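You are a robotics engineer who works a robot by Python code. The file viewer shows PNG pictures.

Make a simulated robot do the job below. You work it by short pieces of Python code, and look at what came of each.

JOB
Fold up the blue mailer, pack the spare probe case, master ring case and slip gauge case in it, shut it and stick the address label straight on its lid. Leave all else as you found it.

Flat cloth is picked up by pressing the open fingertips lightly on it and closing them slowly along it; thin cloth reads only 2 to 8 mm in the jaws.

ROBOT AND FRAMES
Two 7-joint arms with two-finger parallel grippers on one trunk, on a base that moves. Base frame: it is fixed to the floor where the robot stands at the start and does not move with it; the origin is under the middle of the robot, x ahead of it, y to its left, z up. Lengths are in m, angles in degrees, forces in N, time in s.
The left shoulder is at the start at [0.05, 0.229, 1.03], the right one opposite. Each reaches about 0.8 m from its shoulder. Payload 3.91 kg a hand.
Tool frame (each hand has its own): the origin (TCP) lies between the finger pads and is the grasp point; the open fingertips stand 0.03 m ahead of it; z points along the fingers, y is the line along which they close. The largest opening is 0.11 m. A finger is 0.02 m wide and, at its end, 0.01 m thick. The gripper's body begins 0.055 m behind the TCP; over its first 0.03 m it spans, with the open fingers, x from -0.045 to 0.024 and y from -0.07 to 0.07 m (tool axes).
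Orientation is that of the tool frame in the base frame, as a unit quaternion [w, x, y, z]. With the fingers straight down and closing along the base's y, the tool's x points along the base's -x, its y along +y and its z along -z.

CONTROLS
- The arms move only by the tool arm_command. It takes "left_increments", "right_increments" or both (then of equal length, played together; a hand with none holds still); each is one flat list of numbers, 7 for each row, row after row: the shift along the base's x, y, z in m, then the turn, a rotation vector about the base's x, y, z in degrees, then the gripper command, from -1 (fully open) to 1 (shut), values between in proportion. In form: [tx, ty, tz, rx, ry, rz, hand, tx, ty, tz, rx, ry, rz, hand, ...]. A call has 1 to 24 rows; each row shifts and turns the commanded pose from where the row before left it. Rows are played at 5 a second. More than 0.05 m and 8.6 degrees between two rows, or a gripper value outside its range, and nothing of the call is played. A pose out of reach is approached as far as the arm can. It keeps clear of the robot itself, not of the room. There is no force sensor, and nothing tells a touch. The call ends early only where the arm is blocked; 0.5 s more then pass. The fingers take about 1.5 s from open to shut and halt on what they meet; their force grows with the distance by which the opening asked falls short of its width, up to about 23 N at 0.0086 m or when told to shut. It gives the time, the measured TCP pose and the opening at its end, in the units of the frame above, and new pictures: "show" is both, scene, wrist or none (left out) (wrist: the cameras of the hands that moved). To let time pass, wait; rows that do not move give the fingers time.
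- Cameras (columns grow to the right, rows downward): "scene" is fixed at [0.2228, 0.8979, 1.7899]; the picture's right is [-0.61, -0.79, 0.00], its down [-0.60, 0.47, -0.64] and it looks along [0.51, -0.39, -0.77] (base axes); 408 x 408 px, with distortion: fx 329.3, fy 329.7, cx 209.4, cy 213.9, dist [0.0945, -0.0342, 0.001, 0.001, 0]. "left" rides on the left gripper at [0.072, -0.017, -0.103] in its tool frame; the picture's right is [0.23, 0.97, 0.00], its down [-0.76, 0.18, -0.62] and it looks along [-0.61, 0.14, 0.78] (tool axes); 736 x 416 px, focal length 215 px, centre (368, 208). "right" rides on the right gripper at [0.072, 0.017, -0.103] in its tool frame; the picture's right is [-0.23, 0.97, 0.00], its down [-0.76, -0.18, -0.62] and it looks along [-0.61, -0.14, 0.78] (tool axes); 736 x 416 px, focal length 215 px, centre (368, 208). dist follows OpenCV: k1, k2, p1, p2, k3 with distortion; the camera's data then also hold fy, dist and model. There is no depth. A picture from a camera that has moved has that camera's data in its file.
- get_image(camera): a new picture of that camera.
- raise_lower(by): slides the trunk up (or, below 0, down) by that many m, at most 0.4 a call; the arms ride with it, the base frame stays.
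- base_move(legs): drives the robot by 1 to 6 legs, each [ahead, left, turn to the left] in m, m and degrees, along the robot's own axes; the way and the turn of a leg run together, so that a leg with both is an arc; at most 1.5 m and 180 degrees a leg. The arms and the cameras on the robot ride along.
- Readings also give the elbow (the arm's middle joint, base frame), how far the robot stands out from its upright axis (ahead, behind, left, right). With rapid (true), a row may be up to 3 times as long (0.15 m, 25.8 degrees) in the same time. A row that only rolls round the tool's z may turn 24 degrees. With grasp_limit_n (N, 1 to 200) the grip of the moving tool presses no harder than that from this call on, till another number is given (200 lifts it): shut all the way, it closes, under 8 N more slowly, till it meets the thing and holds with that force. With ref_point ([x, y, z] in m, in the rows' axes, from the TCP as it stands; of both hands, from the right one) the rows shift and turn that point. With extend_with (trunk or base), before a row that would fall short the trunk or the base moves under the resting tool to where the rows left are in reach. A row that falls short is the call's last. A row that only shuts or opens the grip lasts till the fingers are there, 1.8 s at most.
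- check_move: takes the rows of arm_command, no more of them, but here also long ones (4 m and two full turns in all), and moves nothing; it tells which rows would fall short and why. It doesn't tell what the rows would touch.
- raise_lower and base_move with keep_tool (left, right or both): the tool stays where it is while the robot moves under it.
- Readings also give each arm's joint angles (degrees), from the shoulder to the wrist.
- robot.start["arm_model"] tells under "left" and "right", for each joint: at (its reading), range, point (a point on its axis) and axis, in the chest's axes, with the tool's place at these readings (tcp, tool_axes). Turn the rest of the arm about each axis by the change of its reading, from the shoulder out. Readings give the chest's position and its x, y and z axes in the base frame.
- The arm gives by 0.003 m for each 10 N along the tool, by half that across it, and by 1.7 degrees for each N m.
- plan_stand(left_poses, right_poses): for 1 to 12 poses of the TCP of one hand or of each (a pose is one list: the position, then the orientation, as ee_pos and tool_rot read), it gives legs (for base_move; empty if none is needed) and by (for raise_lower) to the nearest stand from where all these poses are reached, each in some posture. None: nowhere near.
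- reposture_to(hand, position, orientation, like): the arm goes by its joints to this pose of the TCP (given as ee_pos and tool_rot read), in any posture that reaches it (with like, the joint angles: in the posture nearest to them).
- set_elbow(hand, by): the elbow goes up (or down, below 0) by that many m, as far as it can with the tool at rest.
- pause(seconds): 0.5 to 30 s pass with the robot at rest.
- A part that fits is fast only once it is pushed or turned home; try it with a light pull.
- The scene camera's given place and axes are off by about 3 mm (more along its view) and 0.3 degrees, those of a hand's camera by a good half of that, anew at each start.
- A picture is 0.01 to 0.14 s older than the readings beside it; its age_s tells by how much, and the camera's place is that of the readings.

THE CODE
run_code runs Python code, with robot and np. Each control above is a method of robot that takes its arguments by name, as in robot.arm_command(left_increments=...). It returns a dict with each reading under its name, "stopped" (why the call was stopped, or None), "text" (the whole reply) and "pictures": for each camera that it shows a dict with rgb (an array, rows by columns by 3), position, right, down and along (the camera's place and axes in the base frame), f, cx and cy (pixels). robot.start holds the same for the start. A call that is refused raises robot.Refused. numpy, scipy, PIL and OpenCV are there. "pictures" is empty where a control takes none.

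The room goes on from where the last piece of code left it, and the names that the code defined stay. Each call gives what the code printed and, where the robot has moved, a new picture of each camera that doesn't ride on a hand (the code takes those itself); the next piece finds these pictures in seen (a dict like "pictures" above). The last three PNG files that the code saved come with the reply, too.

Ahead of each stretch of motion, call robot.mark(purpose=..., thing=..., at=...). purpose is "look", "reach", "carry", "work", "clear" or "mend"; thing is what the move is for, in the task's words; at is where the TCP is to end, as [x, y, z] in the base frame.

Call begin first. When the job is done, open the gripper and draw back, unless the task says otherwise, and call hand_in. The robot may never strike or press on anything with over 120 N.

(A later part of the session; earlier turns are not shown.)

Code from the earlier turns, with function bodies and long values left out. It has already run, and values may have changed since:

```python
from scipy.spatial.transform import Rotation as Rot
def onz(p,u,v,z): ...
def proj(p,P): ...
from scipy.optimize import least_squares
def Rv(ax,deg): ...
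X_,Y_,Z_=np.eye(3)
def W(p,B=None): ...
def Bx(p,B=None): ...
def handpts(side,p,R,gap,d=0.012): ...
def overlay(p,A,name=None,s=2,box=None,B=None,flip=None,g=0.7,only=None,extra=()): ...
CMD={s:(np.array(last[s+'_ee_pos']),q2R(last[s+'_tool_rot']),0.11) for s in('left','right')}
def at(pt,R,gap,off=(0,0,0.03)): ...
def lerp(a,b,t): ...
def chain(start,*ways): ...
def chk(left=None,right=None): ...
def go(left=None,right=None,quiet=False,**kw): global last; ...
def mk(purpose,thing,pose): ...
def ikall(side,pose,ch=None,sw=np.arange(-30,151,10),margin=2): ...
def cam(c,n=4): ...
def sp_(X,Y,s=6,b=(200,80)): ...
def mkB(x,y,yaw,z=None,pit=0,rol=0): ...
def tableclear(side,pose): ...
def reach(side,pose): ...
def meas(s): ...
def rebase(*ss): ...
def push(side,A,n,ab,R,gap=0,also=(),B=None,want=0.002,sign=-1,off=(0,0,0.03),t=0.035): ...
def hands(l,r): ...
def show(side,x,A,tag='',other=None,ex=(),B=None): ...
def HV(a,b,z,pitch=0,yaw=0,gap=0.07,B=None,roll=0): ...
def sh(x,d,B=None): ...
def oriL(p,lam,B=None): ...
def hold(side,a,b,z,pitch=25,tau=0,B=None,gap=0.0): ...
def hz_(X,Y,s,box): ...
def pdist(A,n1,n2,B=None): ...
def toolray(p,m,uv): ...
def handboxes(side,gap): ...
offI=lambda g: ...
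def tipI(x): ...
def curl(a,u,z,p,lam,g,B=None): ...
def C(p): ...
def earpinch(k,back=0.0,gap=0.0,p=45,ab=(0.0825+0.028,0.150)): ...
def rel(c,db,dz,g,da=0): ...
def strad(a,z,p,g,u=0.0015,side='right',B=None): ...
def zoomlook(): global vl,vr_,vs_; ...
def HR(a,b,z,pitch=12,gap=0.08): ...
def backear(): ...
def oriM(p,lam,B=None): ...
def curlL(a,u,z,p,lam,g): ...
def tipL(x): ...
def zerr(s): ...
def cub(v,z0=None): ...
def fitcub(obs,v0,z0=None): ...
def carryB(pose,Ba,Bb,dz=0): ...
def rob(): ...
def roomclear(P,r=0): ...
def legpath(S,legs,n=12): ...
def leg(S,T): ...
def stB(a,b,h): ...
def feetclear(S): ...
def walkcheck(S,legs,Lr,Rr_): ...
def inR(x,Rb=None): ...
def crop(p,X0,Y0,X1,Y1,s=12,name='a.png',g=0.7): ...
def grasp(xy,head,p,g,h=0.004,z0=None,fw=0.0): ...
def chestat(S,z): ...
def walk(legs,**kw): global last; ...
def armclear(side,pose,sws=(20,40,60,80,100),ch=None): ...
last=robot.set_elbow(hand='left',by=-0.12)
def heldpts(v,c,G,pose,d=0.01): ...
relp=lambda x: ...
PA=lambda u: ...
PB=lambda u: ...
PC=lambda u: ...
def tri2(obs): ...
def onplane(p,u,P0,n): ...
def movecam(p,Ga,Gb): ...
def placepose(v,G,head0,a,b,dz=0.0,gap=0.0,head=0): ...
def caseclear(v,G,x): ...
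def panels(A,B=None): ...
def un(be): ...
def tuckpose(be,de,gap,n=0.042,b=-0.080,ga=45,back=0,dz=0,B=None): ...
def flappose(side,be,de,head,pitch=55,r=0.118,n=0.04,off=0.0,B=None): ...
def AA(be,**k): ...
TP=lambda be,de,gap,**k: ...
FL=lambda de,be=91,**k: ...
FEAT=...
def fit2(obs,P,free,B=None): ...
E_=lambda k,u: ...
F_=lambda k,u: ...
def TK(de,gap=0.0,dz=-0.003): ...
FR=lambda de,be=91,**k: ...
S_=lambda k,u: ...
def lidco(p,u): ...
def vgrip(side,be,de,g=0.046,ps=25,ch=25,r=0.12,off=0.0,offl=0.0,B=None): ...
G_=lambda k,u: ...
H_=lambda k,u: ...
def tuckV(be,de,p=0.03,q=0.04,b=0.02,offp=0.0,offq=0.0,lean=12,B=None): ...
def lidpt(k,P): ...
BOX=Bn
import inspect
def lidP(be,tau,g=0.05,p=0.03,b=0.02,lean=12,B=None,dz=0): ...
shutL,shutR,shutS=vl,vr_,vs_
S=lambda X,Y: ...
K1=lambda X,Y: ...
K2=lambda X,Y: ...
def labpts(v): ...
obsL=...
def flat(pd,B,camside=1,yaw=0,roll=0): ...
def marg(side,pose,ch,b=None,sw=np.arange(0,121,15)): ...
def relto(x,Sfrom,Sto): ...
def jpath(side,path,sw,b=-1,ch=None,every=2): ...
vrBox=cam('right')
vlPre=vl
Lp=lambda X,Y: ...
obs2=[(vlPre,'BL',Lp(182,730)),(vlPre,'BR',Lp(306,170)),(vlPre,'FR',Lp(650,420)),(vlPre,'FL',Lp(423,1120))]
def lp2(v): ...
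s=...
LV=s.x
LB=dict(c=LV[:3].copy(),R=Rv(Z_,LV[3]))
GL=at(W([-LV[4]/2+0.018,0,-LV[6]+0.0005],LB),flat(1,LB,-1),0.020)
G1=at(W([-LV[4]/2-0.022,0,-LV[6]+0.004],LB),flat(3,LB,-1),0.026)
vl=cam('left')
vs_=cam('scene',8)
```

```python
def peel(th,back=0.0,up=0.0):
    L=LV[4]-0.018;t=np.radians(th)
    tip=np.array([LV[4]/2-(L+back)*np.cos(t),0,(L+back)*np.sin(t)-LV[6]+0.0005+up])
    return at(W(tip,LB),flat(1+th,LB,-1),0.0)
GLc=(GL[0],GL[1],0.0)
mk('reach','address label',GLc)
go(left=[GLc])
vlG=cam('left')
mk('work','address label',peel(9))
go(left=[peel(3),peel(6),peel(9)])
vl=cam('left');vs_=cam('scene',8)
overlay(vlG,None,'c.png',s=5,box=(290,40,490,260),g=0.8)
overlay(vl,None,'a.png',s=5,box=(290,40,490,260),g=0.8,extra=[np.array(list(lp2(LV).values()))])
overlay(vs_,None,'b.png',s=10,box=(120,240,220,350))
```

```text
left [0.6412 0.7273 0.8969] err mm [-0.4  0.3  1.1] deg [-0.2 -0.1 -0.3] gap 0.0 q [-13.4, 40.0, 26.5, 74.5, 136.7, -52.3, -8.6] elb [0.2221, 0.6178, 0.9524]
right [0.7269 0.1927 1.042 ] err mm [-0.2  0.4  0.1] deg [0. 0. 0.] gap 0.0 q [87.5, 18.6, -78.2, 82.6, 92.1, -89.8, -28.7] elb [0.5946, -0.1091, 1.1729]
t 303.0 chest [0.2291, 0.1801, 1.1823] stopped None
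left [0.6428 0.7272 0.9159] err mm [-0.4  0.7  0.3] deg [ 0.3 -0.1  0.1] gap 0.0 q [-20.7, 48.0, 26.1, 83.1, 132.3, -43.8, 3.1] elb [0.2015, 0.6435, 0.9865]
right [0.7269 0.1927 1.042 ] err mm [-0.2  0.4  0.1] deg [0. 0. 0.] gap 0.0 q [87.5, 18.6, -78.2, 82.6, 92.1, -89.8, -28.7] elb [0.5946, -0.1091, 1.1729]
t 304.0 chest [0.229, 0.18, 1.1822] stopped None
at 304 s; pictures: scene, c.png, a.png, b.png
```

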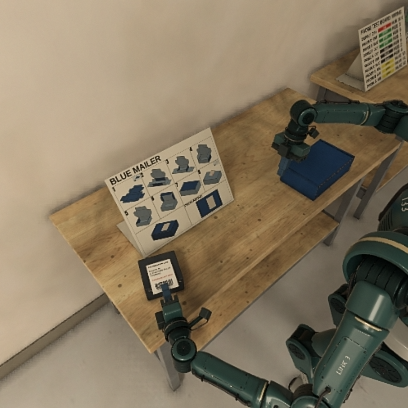

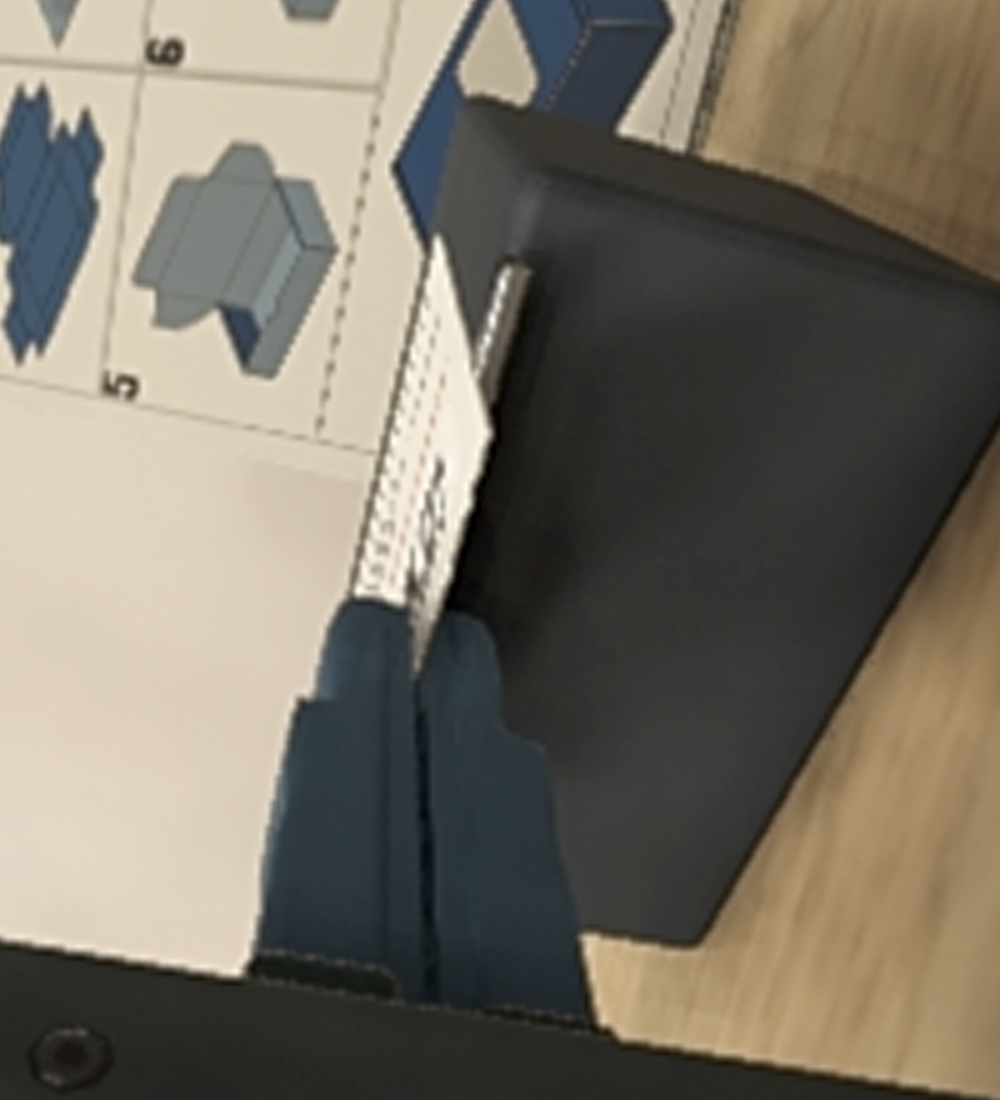

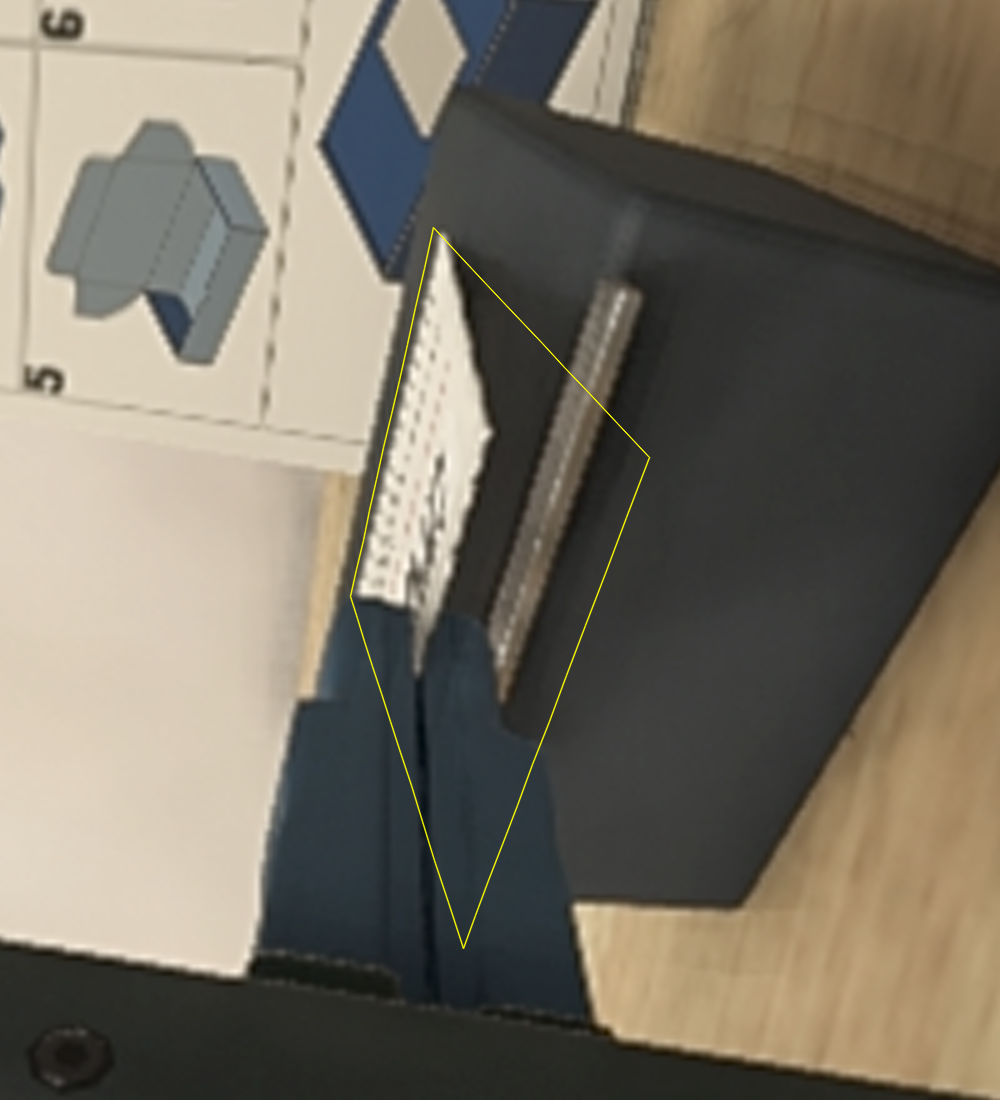

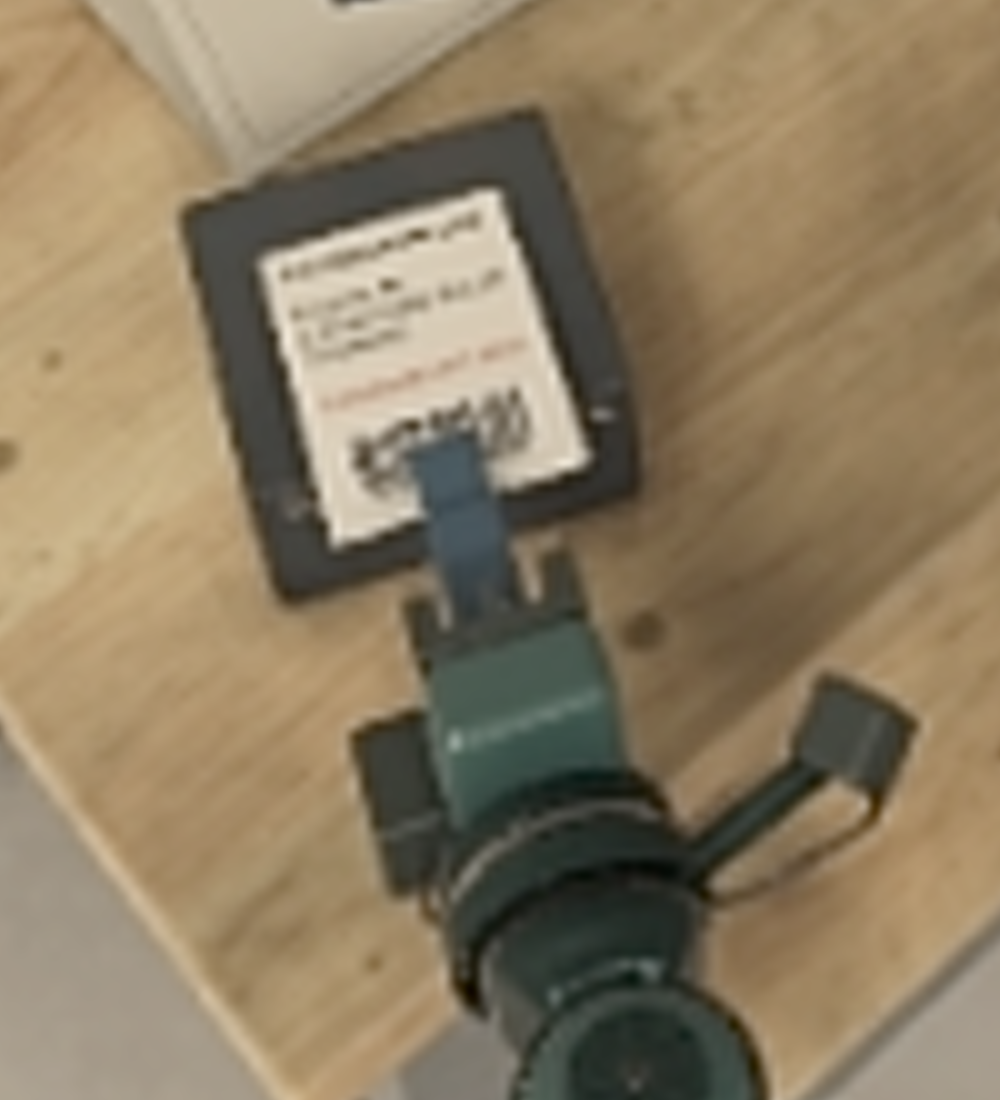

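```python
P4=peel(16,0.012,0.045)
mk('carry','address label',P4)
go(left=[peel(12,0,0.003),peel(14,0.002,0.012),peel(15,0.006,0.027),P4])
vl=cam('left');vs_=cam('scene',8)
overlay(vl,None,'a.png',s=5,box=(290,40,490,260),g=0.8)
overlay(vs_,None,'b.png',s=10,box=(120,240,220,350))
```

```text
left [0.6354 0.7293 0.9798] err mm [-0.1  0.2  0.9] deg [-0.2 -0.1 -0. ] gap 0.0 q [-36.1, 59.5, 36.2, 93.6, 130.7, -37.9, 18.9] elb [0.1801, 0.682, 1.0538]
right [0.727  0.1927 1.0418] err mm [-0.1  0.4 -0.1] deg [0. 0. 0.] gap 0.0 q [87.5, 18.6, -78.2, 82.6, 92.1, -89.8, -28.7] elb [0.5946, -0.1091, 1.1729]
t 305.3 chest [0.2292, 0.1801, 1.1828] stopped None
at 305 s; pictures: scene, a.png, b.png
```

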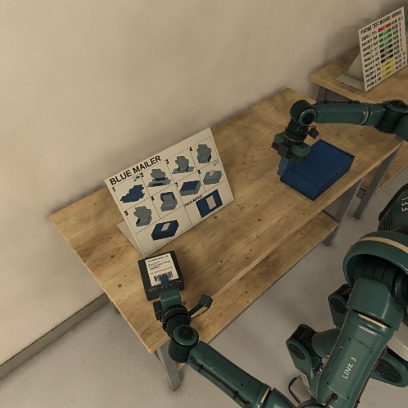

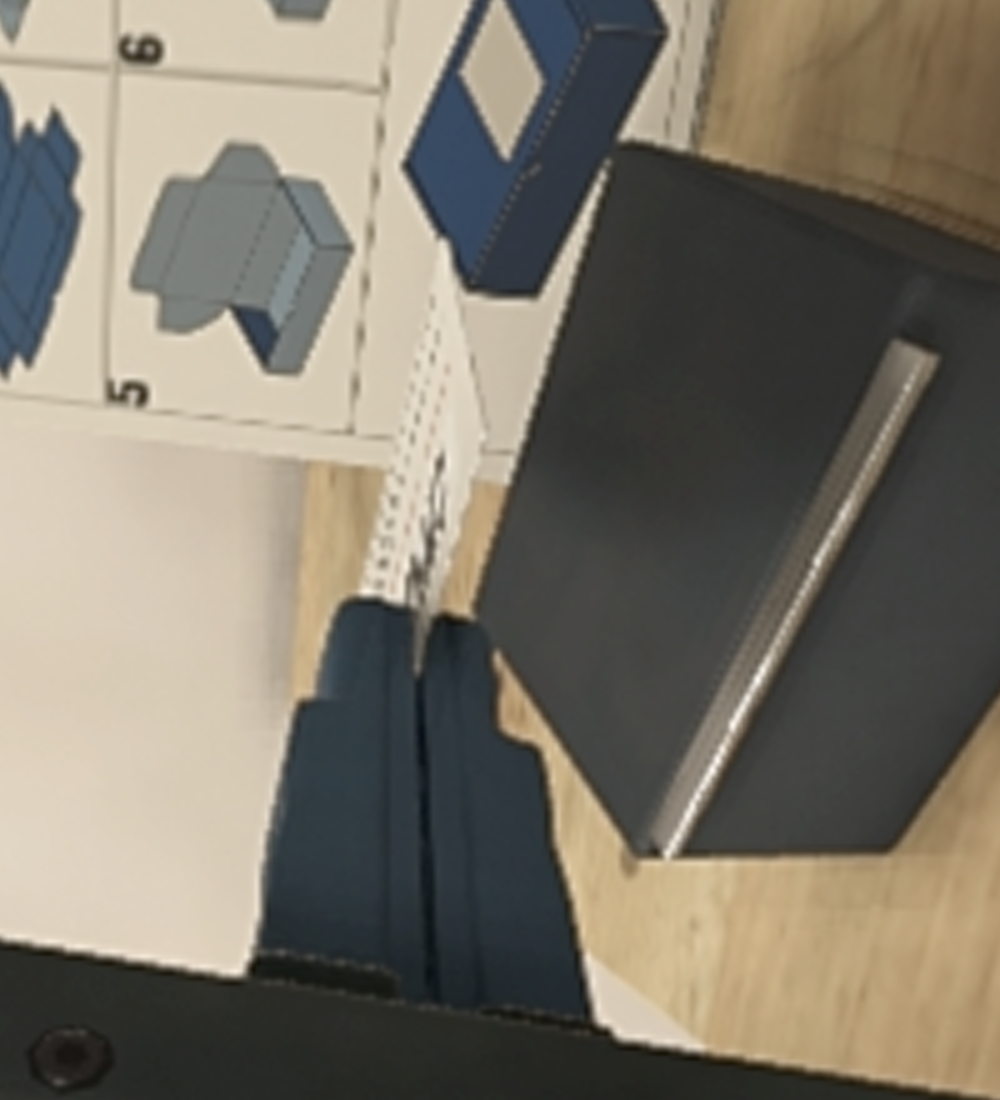

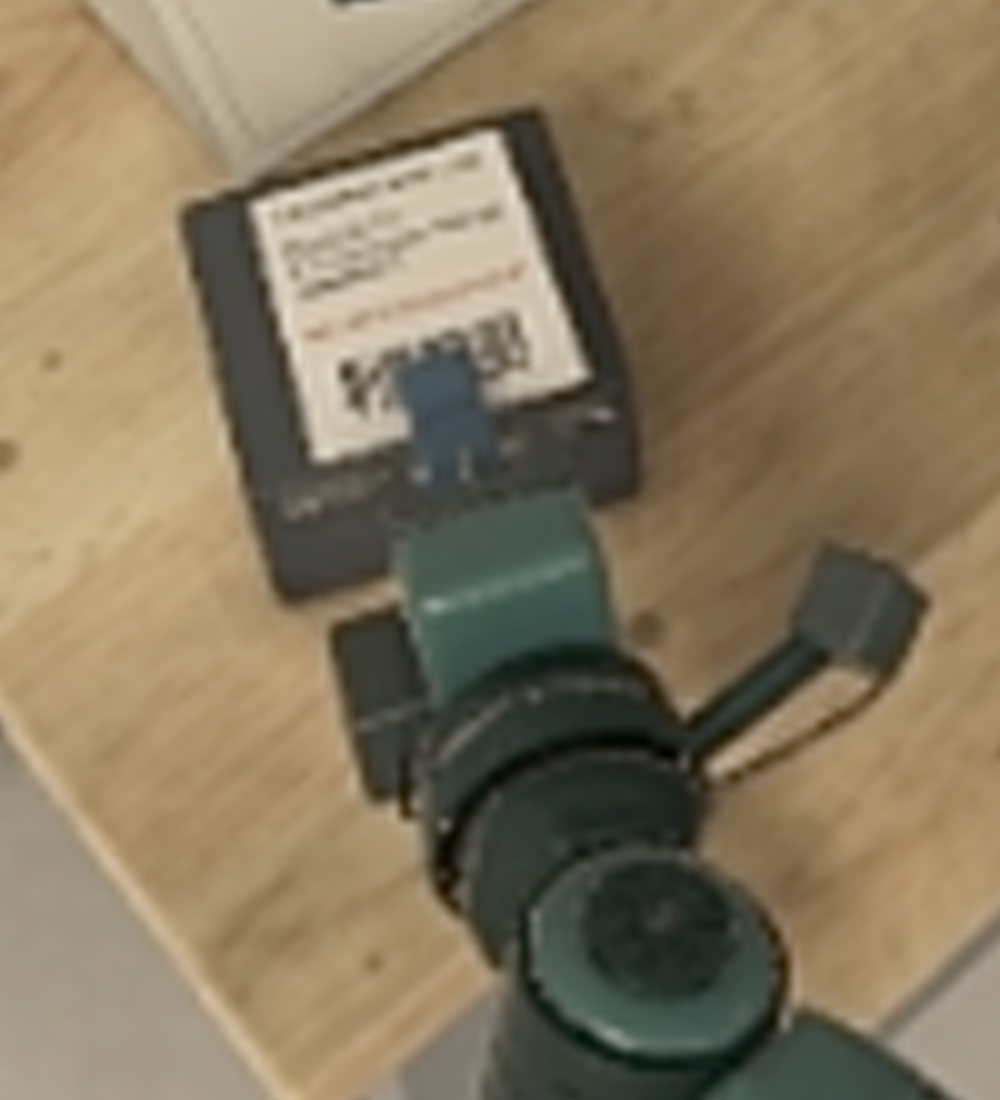

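```python
print(FEAT)
def boxpolys(B,zf=0.072,zb=0.0765):
    top=[W(p,B) for p in[(-0.085,0.125,0.0735),(-0.085,-0.125,0.0735),(0.083,-0.125,0.0745),(0.083,0.125,0.0745)]]
    bot=[W(p,B) for p in[(-0.085,0.125,-0.002),(-0.085,-0.125,-0.002),(0.083,-0.125,-0.002),(0.083,0.125,-0.002)]]
    return [np.array(top),np.array(bot)]
overlay(vs_,None,'a.png',s=12,box=(270,130,365,210),g=0.55)
cB=crop(vrBox,500,420,1020,832,s=5,name='b.png',g=0.55)
cC=crop(shutR,620,340,1360,832,s=4,name='c.png',g=0.55)
vsShut=vs_
```

```text
{'FLT': (-84.8, 127.3, 74), 'FRT': (-84.8, -127.3, 73.5), 'FLB': (-84, 127, -2), 'FRB': (-84, -127, -2), 'BLT': (80, 127.5, 74), 'BRT': (80, -127.5, 74), 'BLB': (82, 127.3, -2), 'BRB': (82, -127.3, -2), 'nL': (-85.2, 11, 72.7), 'nR': (-85.2, -11, 72.7)}
b.png (226, 0, 486, 206)
c.png (56, 0, 426, 246)
at 305 s; pictures: a.png, b.png, c.png
```

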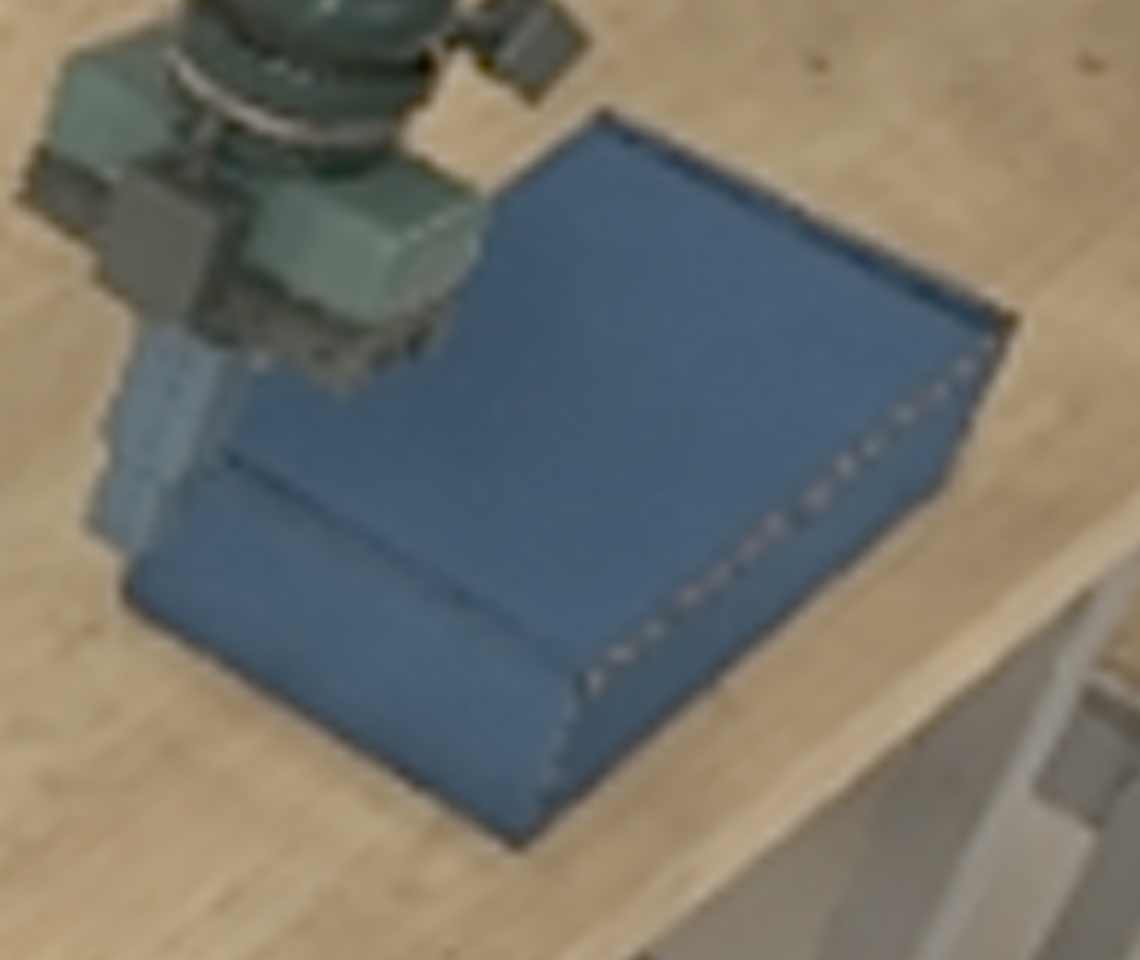

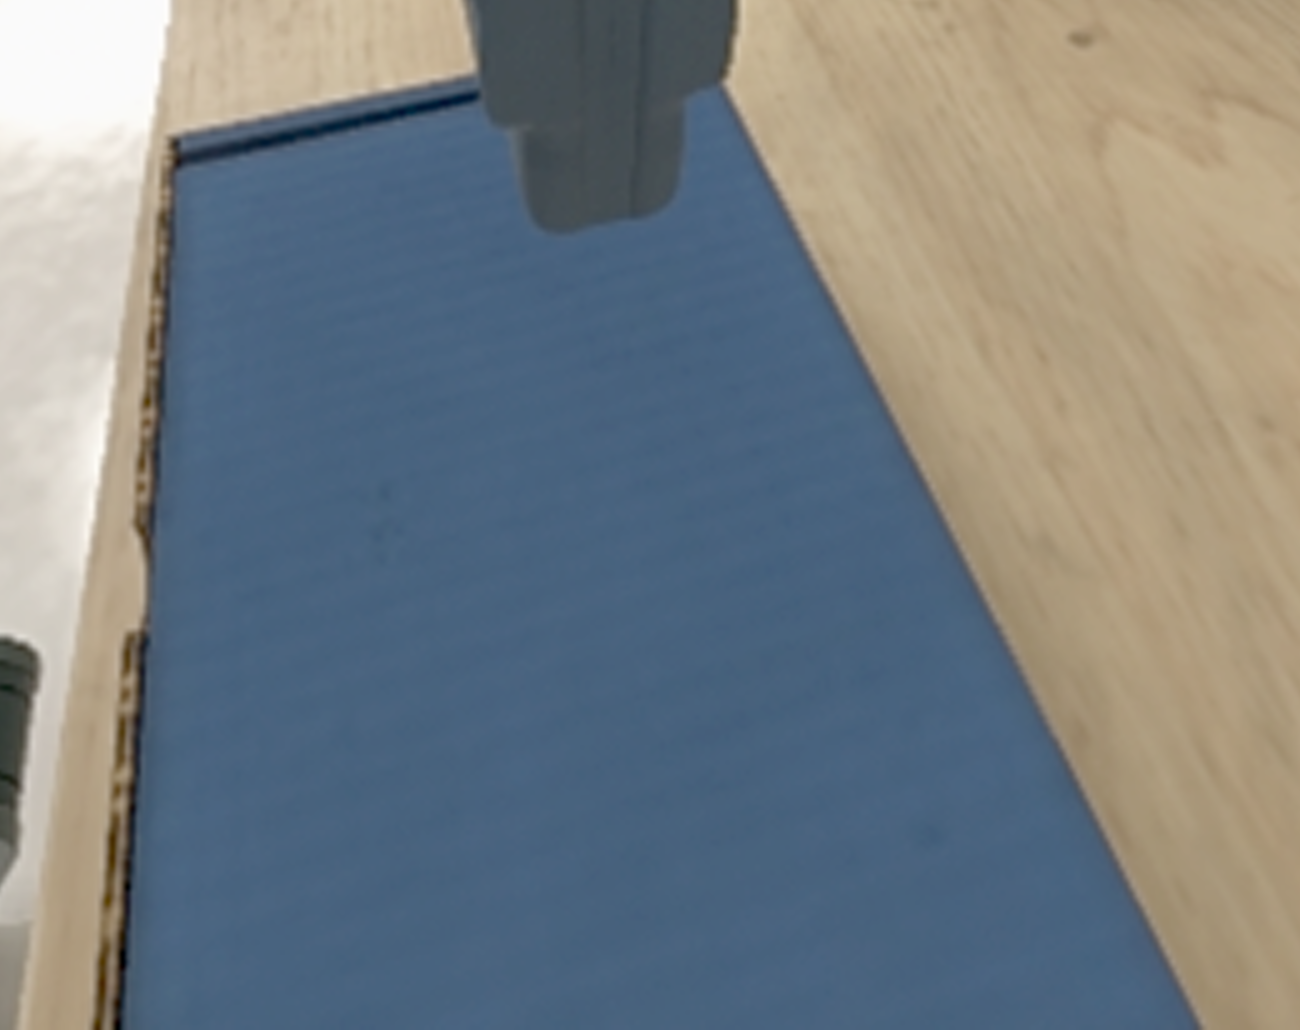

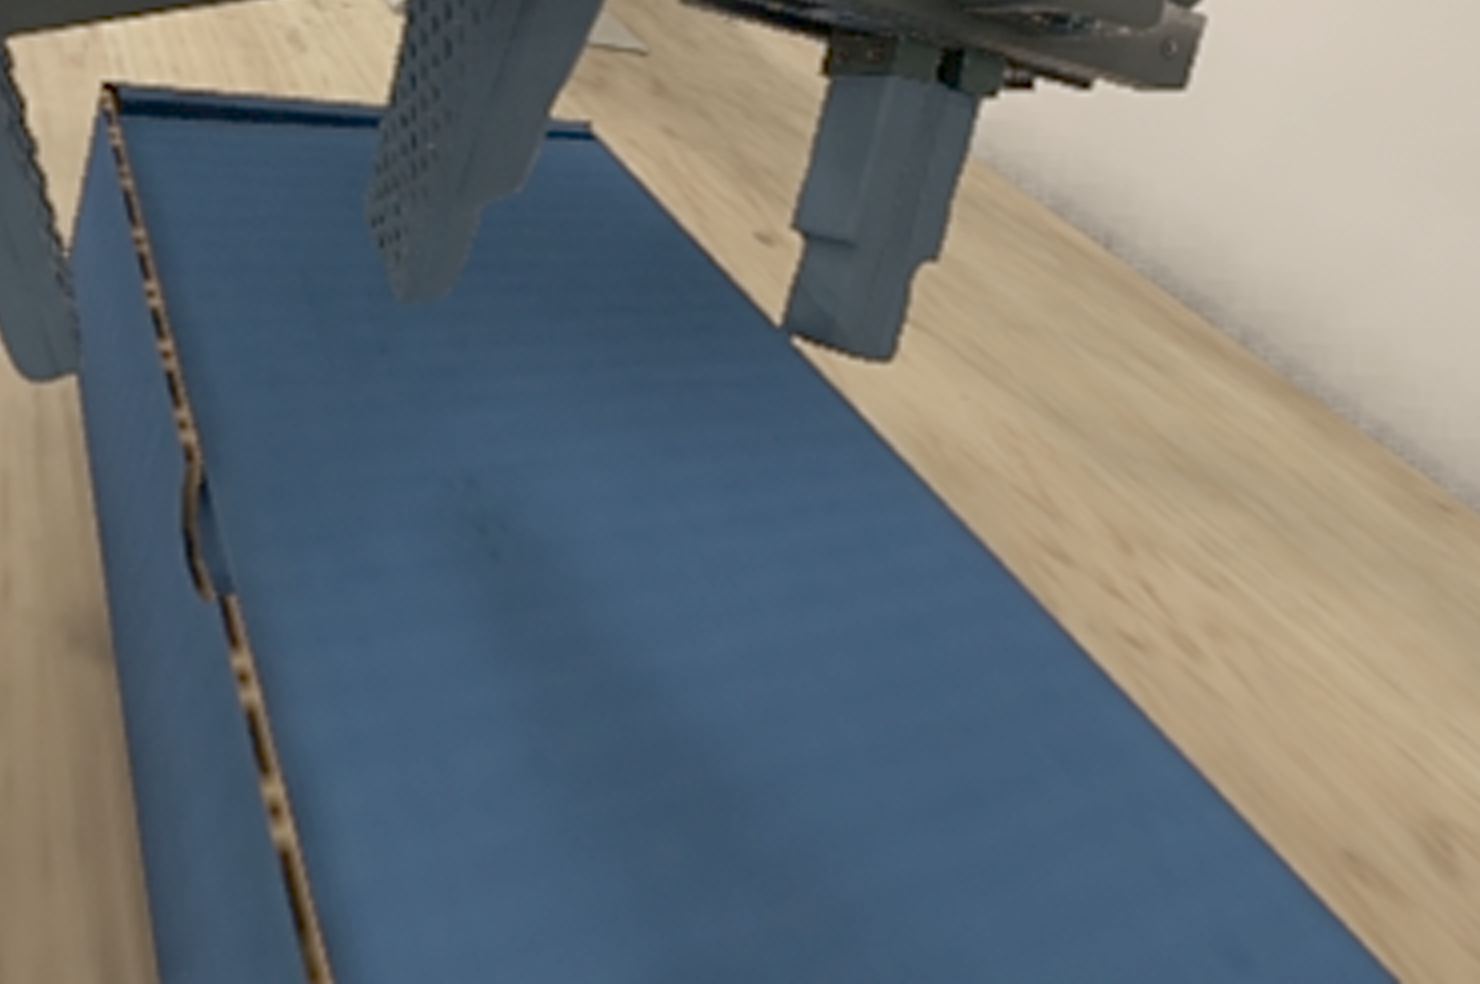

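```python
S=lambda X,Y:np.array(sp_(X,Y,12,(270,130)));Bq=lambda X,Y:hz_(X,Y,5,cB);Cq=lambda X,Y:hz_(X,Y,4,cC)
obsB=[(vsShut,'FRT',S(1019,316)),(vsShut,'BRT',S(603,106)),(vsShut,'FLB',S(518,855)),(vsShut,'BLB',S(122,596)),(vsShut,'FRB',S(950,488)),
 (vrBox,'FLT',Bq(167,136)),(vrBox,'nL',Bq(134,522)),(vrBox,'nR',Bq(123,632)),(vrBox,['FLT','FRT'],Bq(92,1030)),
 (shutR,'FLT',Cq(104,84)),(shutR,'BLT',Cq(592,122)),(shutR,'nL',Cq(183,445)),(shutR,'nR',Cq(218,598)),(shutR,['FLT','FRT'],Cq(308,983))]
Bn,Q=fit2(obsB,{},['x','y','w'])
for nm,o in(('scene',obsB[:5]),('vrBox',obsB[5:9]),('shutR',obsB[9:])): print(nm,end=' ');fit2(o,{},['x','y','w'])
for z in(0.075,0.077):
    print(z,[(Bx(onz(p,*u,BOX['c'][2]+z),Bn)*1000).round(1)[:2].tolist() for p,u in[(vrBox,Bq(724,84)),(vrBox,Bq(1200,1028)),(shutR,Cq(790,337)),(shutR,Cq(1402,983))]])
print('lid front',[(Bx(onz(vrBox,*u,BOX['c'][2]+0.072),Bn)*1000).round(1)[:2].tolist() for u in[Bq(180,168),Bq(148,600),Bq(127,1028)]])
```

```text
{'x': 0.7615, 'y': -0.0827, 'w': 5.4298} shift [ 0.6 -1.8  0. ] res [1.0, 0.6, 0.3, 0.8, 0.2, 0.8, 0.2, 0.5, 0.5, 1.0, 0.7, 5.6, 0.4, 0.3]
scene {'x': 0.763, 'y': -0.0839, 'w': 5.8765} shift [ 2.  -3.2  0. ] res [0.4, 0.3, 0.1, 0.7, 0.4]
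vrBox {'x': 0.7616, 'y': -0.0829, 'w': 5.5653} shift [ 0.7 -2.1  0. ] res [0.6, 0.3, 0.3, 0.1]
shutR {'x': 0.7615, 'y': -0.0825, 'w': 5.2888} shift [ 0.6 -1.6  0. ] res [1.2, 0.6, 5.0, 0.9, 0.0]
0.075 [[78.4, 99.1], [80.5, -111.6], [78.6, 34.3], [80.2, -87.8]]
0.077 [[77.6, 97.2], [79.7, -111.6], [75.2, 32.6], [76.7, -87.5]]
lid front [[-80.9, 113.5], [-81.1, -6.1], [-79.6, -71.5]]
at 305 s; pictures: none, as the robot has not moved
```

```python
BOX=mkB(0.7616,-0.0829,5.5)
def lidz(a): return 0.072+(a+0.0805)*0.003/0.16
LL_,LW_=0.1143,0.0762
# label corners in the left tool frame, from the pose at the pinch
Tg=(np.array([0.6412,0.7273,0.8969]),Rot.from_rotvec(np.radians([-0.2,-0.1,-0.3])).as_matrix()@GL[1])
LT={k:Tg[1].T@(v-Tg[0]) for k,v in lp2(LV).items()};print({k:(v*1000).round(1).tolist() for k,v in LT.items()})
S0=np.array(last['robot x, y, heading']);SB=stB(-0.42,-0.02,-1.0);lg=leg(S0,SB);print(lg)
walkcheck(S0,[lg],(Bx(CMD['left'][0],rob()),rob()['R'].T@CMD['left'][1],0.0),(Bx(CMD['right'][0],rob()),rob()['R'].T@CMD['right'][1],0))
mk('carry','address label',relto(CMD['left'],S0,SB))
walk([lg])
vl=cam('left');vs_=cam('scene',8);vr_=cam('right')
overlay(vl,None,'a.png',s=5,box=(290,40,490,260),g=0.8,extra=[np.array([meas('left')[0]+meas('left')[1]@v for v in LT.values()])])
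overlay(vs_,None,'b.png',s=4,box=(100,90,400,340))
```

```text
{'BL': [-39.6, -1.3, 126.8], 'BR': [38.5, -1.1, 127.2], 'FR': [39.1, 2.1, 12.7], 'FL': [-39.0, 1.9, 12.3]}
[0.020541033669541804, -0.3134176947697421, 0.15000000000000568]
[-0.43  0.29] -1 feet 0.19  | left [0.01 0.82] board 0.24 disp 0.06 wall 0.58 | right [0.07 0.28] board 0.22 disp 0.43 wall 0.50
[-0.43  0.23] -1 feet 0.19  | left [0.01 0.76] board 0.23 disp 0.06 wall 0.58 | right [0.07 0.21] board 0.24 disp 0.49 wall 0.50
[-0.43  0.17] -1 feet 0.18  | left [0.02 0.69] board 0.22 disp 0.07 wall 0.58 | right [0.07 0.15] board 0.27 disp 0.55 wall 0.49
[-0.43  0.11] -1 feet 0.18  | left [0.02 0.63] board 0.22 disp 0.10 wall 0.57 | right [0.07 0.09] board 0.32 disp 0.61 wall 0.49
[-0.42  0.04] -1 feet 0.18  | left [0.02 0.57] board 0.21 disp 0.14 wall 0.57 | right [0.08 0.03] board 0.36 disp 0.67 wall 0.49
[-0.42 -0.02] -1 feet 0.17  | left [0.02 0.5 ] board 0.21 disp 0.19 wall 0.57 | right [ 0.08 -0.04] board 0.41 disp 0.73 wall 0.48
left [0.6689 0.4233 0.9794] err mm [0. 0. 0.] deg [0. 0. 0.] gap 0.0 q [-36.0, 59.4, 36.1, 93.5, 130.7, -38.1, 18.7] elb [0.2143, 0.3703, 1.0558]
right [ 0.7653 -0.1124  1.0416] err mm [0. 0. 0.] deg [0. 0. 0.] gap 0.0 q [87.5, 18.6, -78.2, 82.6, 92.1, -89.8, -28.7] elb [0.6359, -0.4168, 1.1772]
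t 308.7 chest [0.2668, -0.1261, 1.1825] stopped None
stand [ 0.2682 -0.1271  3.3   ] [-0.414 -0.012] -0.6 feet 0.169 [0.556, 0.295, 0.648, 0.375]
at 309 s; pictures: scene, a.png, b.png
```

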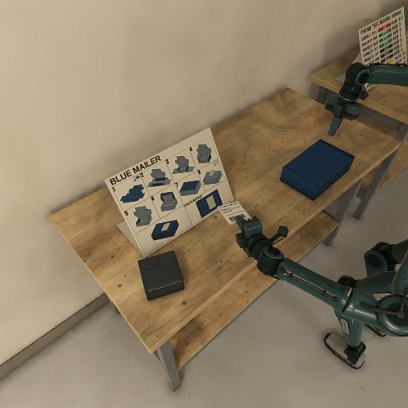

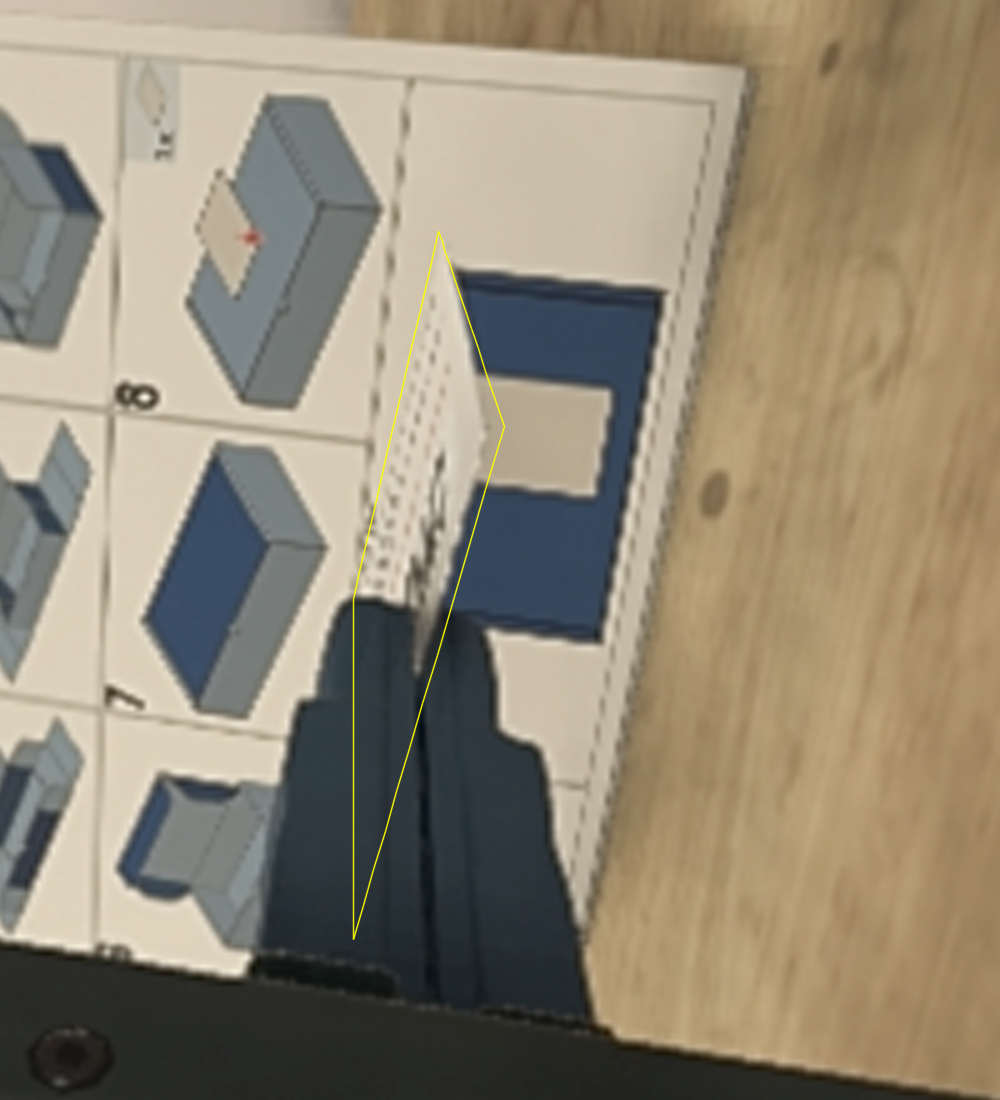

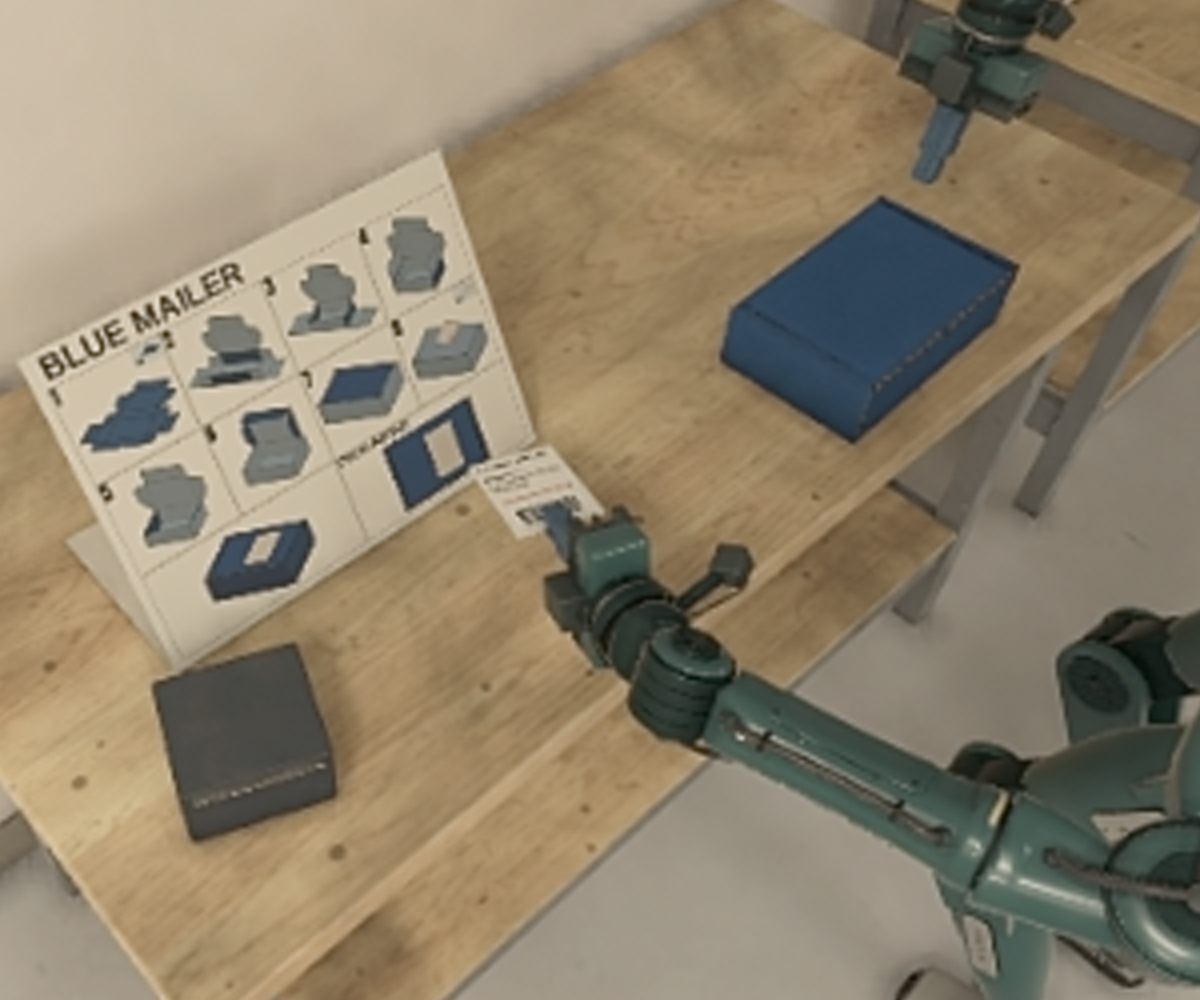

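```python
LT=dict(BL=np.array([-0.0384,0,0.127]),BR=np.array([0.0378,0,0.127]),FR=np.array([0.0381,0,0.0127]),FL=np.array([-0.0381,0,0.0127]))
TA,TB=-0.001,-0.02
def lay(pd,h,da=0,db=0,yaw=0,gap=0.0,back=0,roll=0):
    a=TA+LL_/2+da;R=flat(pd,BOX,-1,yaw,roll);return at(W([a,TB+db,lidz(a)+h]),R,gap,(-0.0003,0,0.127+back))
HOV=lay(10,0.022)
La=CMD['left']
M=(np.array([0.66,0.17,1.015]),flat(26,BOX,-1,-12),0.0)
def bez(a,m,b,n): return [lerp(lerp(a,m,t),lerp(m,b,t),t) for t in np.arange(1,n+1)/n]
M=(np.array([0.655,0.10,1.04]),flat(36,BOX,-1,-10),0.0)
pathL=bez(La,M,HOV,20)
for sw in(20,40,70):
    print('sw',sw)
    for i,x in enumerate(pathL):
        if i%3 and i<19: continue
        o=[k for k in ikall('left',x,sw=[sw],margin=-50) if k[1][5]<0];o=max(o,key=lambda k:min(k[1][1]+23,147-abs(k[1][2]),k[1][0]+66))
        print(i,o[1].round().astype(int).tolist(),round(o[2]),o[3].round(2))
for x in pathL[::2]+[HOV]:
    lp_=np.array([x[0]+x[1]@v for v in LT.values()]);print(Bx(x[0]).round(3),'lab z %.3f'%Bx(lp_)[:,2].min(),'hands %.3f'%hands(x,CMD['right'])[0],'tbl %.3f'%tableclear('left',x))
chk(left=pathL+[lay(9,0),lay(9,0,back=0.05,gap=0.006)])
```

```text
sw 20
0 [-2, 27, 48, 103, 79, -75, 40] 40 [0.3  0.26 0.91]
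3 [-6, 19, 40, 124, 63, -73, 59] 20 [0.28 0.22 0.89]
6 [-9, 16, 25, 138, 43, -70, 77] 6 [0.27 0.2  0.89]
9 [-9, 18, 2, 145, 15, -69, 98] -1 [0.27 0.2  0.89]
12 [-2, 20, -26, 143, -14, -71, 119] 1 [0.3  0.2  0.89]
15 [7, 17, -48, 133, -35, -76, 136] 11 [0.35 0.19 0.89]
18 [13, 10, -61, 118, -51, -77, 151] 21 [0.38 0.15 0.88]
19 [15, 8, -64, 112, -56, -77, 156] 16 [0.39 0.13 0.89]
sw 40
0 [-14, 38, 41, 103, 91, -59, 41] 41 [0.25 0.3  0.95]
3 [-18, 33, 35, 124, 69, -56, 67] 20 [0.23 0.28 0.94]
6 [-17, 33, 20, 138, 42, -57, 93] 6 [0.24 0.28 0.93]
9 [-8, 36, -6, 145, 12, -64, 118] -1 [0.28 0.29 0.93]
12 [9, 36, -38, 143, -14, -76, 139] 1 [0.35 0.28 0.93]
15 [23, 28, -62, 133, -31, -86, 152] 11 [0.42 0.24 0.93]
18 [29, 17, -76, 118, -43, -90, 163] 9 [0.45 0.18 0.92]
19 [30, 13, -79, 112, -46, -90, 166] 6 [0.46 0.16 0.92]
sw 70
0 [-36, 56, 38, 103, 115, -36, 34] 30 [0.21 0.36 1.04]
3 [-39, 55, 35, 124, 73, -31, 80] 20 [0.2  0.36 1.04]
6 [-30, 59, 18, 138, 31, -40, 123] 6 [0.23 0.37 1.04]
9 [3, 64, -25, 145, 4, -60, 151] -1 [0.31 0.38 1.04]
12 [41, 53, -72, 143, -11, -82, 167] 1 [0.43 0.35 1.03]
15 [54, 34, -92, 133, -19, -98, 177] -5 [0.51 0.27 1.02]
18 [56, 18, -100, 118, -25, -105, -176] -4 [0.55 0.19 1.01]
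19 [55, 13, -102, 112, -27, -106, -174] -2 [0.55 0.17 1.01]
[-0.048  0.481  0.162] lab z 0.121 hands 0.436 tbl 0.124
[-0.056  0.419  0.171] lab z 0.124 hands 0.371 tbl 0.137
[-0.062  0.359  0.176] lab z 0.125 hands 0.310 tbl 0.145
[-0.067  0.302  0.179] lab z 0.126 hands 0.255 tbl 0.149
[-0.071  0.246  0.179] lab z 0.125 hands 0.205 tbl 0.149
[-0.074  0.193  0.175] lab z 0.122 hands 0.160 tbl 0.145
[-0.075  0.142  0.168] lab z 0.119 hands 0.124 tbl 0.136
[-0.075  0.093  0.158] lab z 0.114 hands 0.106 tbl 0.122
[-0.073  0.046  0.144] lab z 0.108 hands 0.074 tbl 0.105
[-0.071  0.001  0.128] lab z 0.100 hands 0.067 tbl 0.083
[-0.069 -0.02   0.119] lab z 0.097 hands 0.070 tbl 0.071
left hand would fall short: row 10, 11 (row 10: joint 4 at its end (1 is at the shoulder); short by 0.019 m and 1.0 degrees; another posture of the arm reaches the last pose; with extend_with the robot looks for a place from which the rows are in reach)
at 309 s; pictures: scene
```

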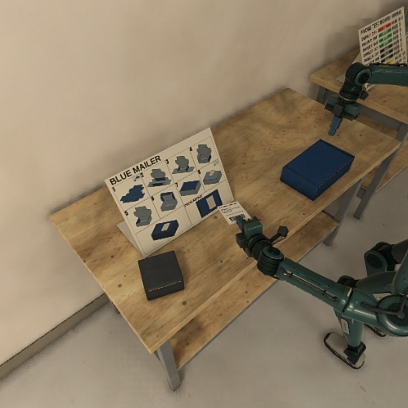

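```python
M=(np.array([0.77,0.12,1.005]),flat(26,BOX,-1,-14),0.0)
pathL=bez(La,M,HOV,20)
for sw in(30,60):
    print('sw',sw)
    for i,x in enumerate(pathL):
        if i%3 and i<19: continue
        o=[k for k in ikall('left',x,sw=[sw],margin=-50) if k[1][5]<0];o=max(o,key=lambda k:min(k[1][1]+23,147-abs(k[1][2]),k[1][0]+66))
        print(i,o[1].round().astype(int).tolist(),round(o[2]),o[3].round(2))
for x in pathL[::2]+[HOV]:
    lp_=np.array([x[0]+x[1]@v for v in LT.values()]);print(Bx(x[0]).round(3),'lab z %.3f'%Bx(lp_)[:,2].min(),'brd %.3f'%roomclear(lp_)['board'],'hands %.3f'%hands(x,CMD['right'])[0],'tbl %.3f'%tableclear('left',x))
chk(left=pathL+[lay(9,0),lay(9,0,back=0.05,gap=0.006)])
```

```text
sw 30
0 [-6, 33, 42, 100, 86, -66, 39] 44 [0.28 0.28 0.93]
3 [-8, 28, 32, 116, 68, -58, 58] 28 [0.28 0.26 0.91]
6 [-7, 26, 17, 127, 45, -53, 79] 17 [0.28 0.25 0.91]
9 [-4, 26, -3, 132, 16, -53, 103] 12 [0.3  0.24 0.9 ]
12 [4, 27, -27, 132, -12, -59, 127] 12 [0.33 0.24 0.9 ]
15 [13, 23, -49, 127, -33, -70, 144] 17 [0.38 0.21 0.9 ]
18 [21, 14, -67, 117, -48, -81, 157] 15 [0.42 0.17 0.9 ]
19 [22, 11, -71, 112, -52, -84, 161] 11 [0.42 0.15 0.9 ]
sw 60
0 [-25, 50, 35, 100, 107, -43, 36] 41 [0.22 0.35 1.  ]
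3 [-23, 50, 25, 116, 76, -34, 69] 28 [0.23 0.34 1.  ]
6 [-14, 52, 6, 127, 36, -35, 109] 17 [0.26 0.35 0.99]
9 [4, 53, -22, 132, 4, -48, 139] 12 [0.32 0.35 0.99]
12 [25, 47, -53, 132, -15, -65, 157] 12 [0.4  0.33 0.99]
15 [40, 35, -77, 127, -26, -83, 169] 3 [0.47 0.28 0.98]
18 [46, 19, -91, 117, -33, -97, 177] -5 [0.52 0.2  0.98]
19 [47, 14, -94, 112, -34, -101, 179] -7 [0.52 0.17 0.97]
[-0.037  0.482  0.158] lab z 0.120 brd 0.109 hands 0.436 tbl 0.120
[-0.026  0.421  0.162] lab z 0.120 brd 0.097 hands 0.370 tbl 0.125
[-0.018  0.363  0.163] lab z 0.120 brd 0.088 hands 0.307 tbl 0.127
[-0.014  0.306  0.163] lab z 0.119 brd 0.089 hands 0.248 tbl 0.128
[-0.013  0.251  0.161] lab z 0.118 brd 0.116 hands 0.194 tbl 0.126
[-0.016  0.197  0.157] lab z 0.115 brd 0.155 hands 0.148 tbl 0.121
[-0.022  0.146  0.152] lab z 0.112 brd 0.197 hands 0.112 tbl 0.114
[-0.031  0.096  0.145] lab z 0.108 brd 0.240 hands 0.094 tbl 0.104
[-0.044  0.048  0.136] lab z 0.104 brd 0.283 hands 0.073 tbl 0.093
[-0.06   0.002  0.125] lab z 0.099 brd 0.325 hands 0.065 tbl 0.079
[-0.069 -0.02   0.119] lab z 0.097 brd 0.346 hands 0.070 tbl 0.071
left hand would fall short: row 17 (row 17: the arm would meet the robot's body; short by 0.024 m and 2.0 degrees; another posture of the arm reaches the last pose; with extend_with the robot looks for a place from which the rows are in reach)
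at 309 s; pictures: scene
```

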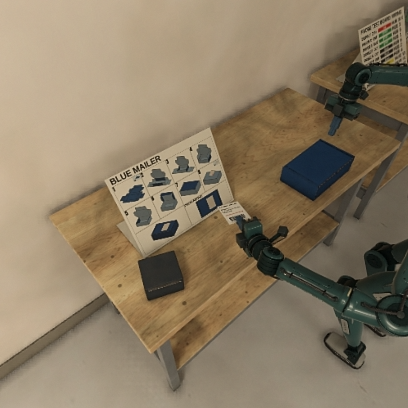

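```python
for pdm,zm in[(-14,0.95),(-6,0.96),(2,0.97),(-22,0.94)]:
    M=(np.array([0.76,0.12,zm]),flat(pdm,BOX,-1,-14),0.0)
    pathL=bez(La,M,HOV,20);print('pd',pdm,'min lab z',min(Bx(np.array([x[0]+x[1]@v for v in LT.values()]))[:,2].min() for x in pathL).round(3),'tbl',min(tableclear('left',x) for x in pathL).round(3))
    t=''
    for i,x in enumerate(pathL):
        if i%2: continue
        o=[k for k in ikall('left',x,sw=[70-i],margin=-50) if abs(k[1][4]-135)<90 or k[1][4]<-135];o=max(o,key=lambda k:min(k[1][1]+23,147-abs(k[1][2]),k[1][0]+66))
        t+=' %s'%o[1][3:].round().astype(int).tolist()
    print(t)
    chk(left=pathL+[lay(9,0),lay(9,0,back=0.05,gap=0.006)])
    chk(left=pathL+[lay(10,0.022,roll=20),lay(10,0.022,roll=45)])
```

```text
pd -14 min lab z 0.097 tbl 0.067
 [99, 124, -34, 22] [108, 119, -21, 24] [114, 103, -8, 36] [119, 149, 7, -14] [122, 130, 22, 1] [123, 126, 38, 1] [123, 127, 53, 0] [121, 129, 68, -2] [119, 133, 81, -4] [115, 137, 92, -6]
left hand would fall short: row 19 (row 19: the arm would meet the robot's body; short by 0.011 m and 1.0 degrees; another posture of the arm reaches the last pose; with extend_with the robot looks for a place from which the rows are in reach)
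left hand would fall short: row 19 (row 19: the arm would meet the robot's body; short by 0.011 m and 1.0 degrees; another posture of the arm reaches the last pose; with extend_with the robot looks for a place from which the rows are in reach)
pd -6 min lab z 0.097 tbl 0.071
 [99, 123, -34, 24] [109, 112, -22, 32] [116, 82, -11, 59] [121, -180, 11, -44] [124, 148, 23, -15] [126, 138, 39, -8] [125, 135, 55, -6] [123, 135, 69, -6] [120, 136, 82, -6] [115, 138, 92, -7]
every row is in reach
every row is in reach
pd 2 min lab z 0.097 tbl 0.071
 [100, 121, -34, 26] [110, 106, -23, 40] [117, 71, -15, 71] [123, -165, 16, -56] [127, 163, 27, -27] [128, 149, 41, -16] [128, 143, 56, -11] [125, 140, 71, -9] [121, 139, 83, -8] [115, 140, 93, -7]
every row is in reach
every row is in reach
pd -22 min lab z 0.097 tbl 0.057
 [99, 126, -33, 20] [107, 127, -20, 16] [113, 137, -7, 1] [117, 98, 7, 34] [119, 111, 22, 18] [120, 115, 37, 11] [120, 119, 53, 6] [119, 124, 67, 1] [117, 130, 80, -3] [114, 136, 92, -6]
left hand would fall short: row 19 (row 19: the arm would meet the robot's body; short by 0.009 m and 1.0 degrees; another posture of the arm reaches the last pose; with extend_with the robot looks for a place from which the rows are in reach)
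left hand would fall short: row 19 (row 19: the arm would meet the robot's body; short by 0.009 m and 1.0 degrees; another posture of the arm reaches the last pose; with extend_with the robot looks for a place from which the rows are in reach)
at 309 s; pictures: scene
```

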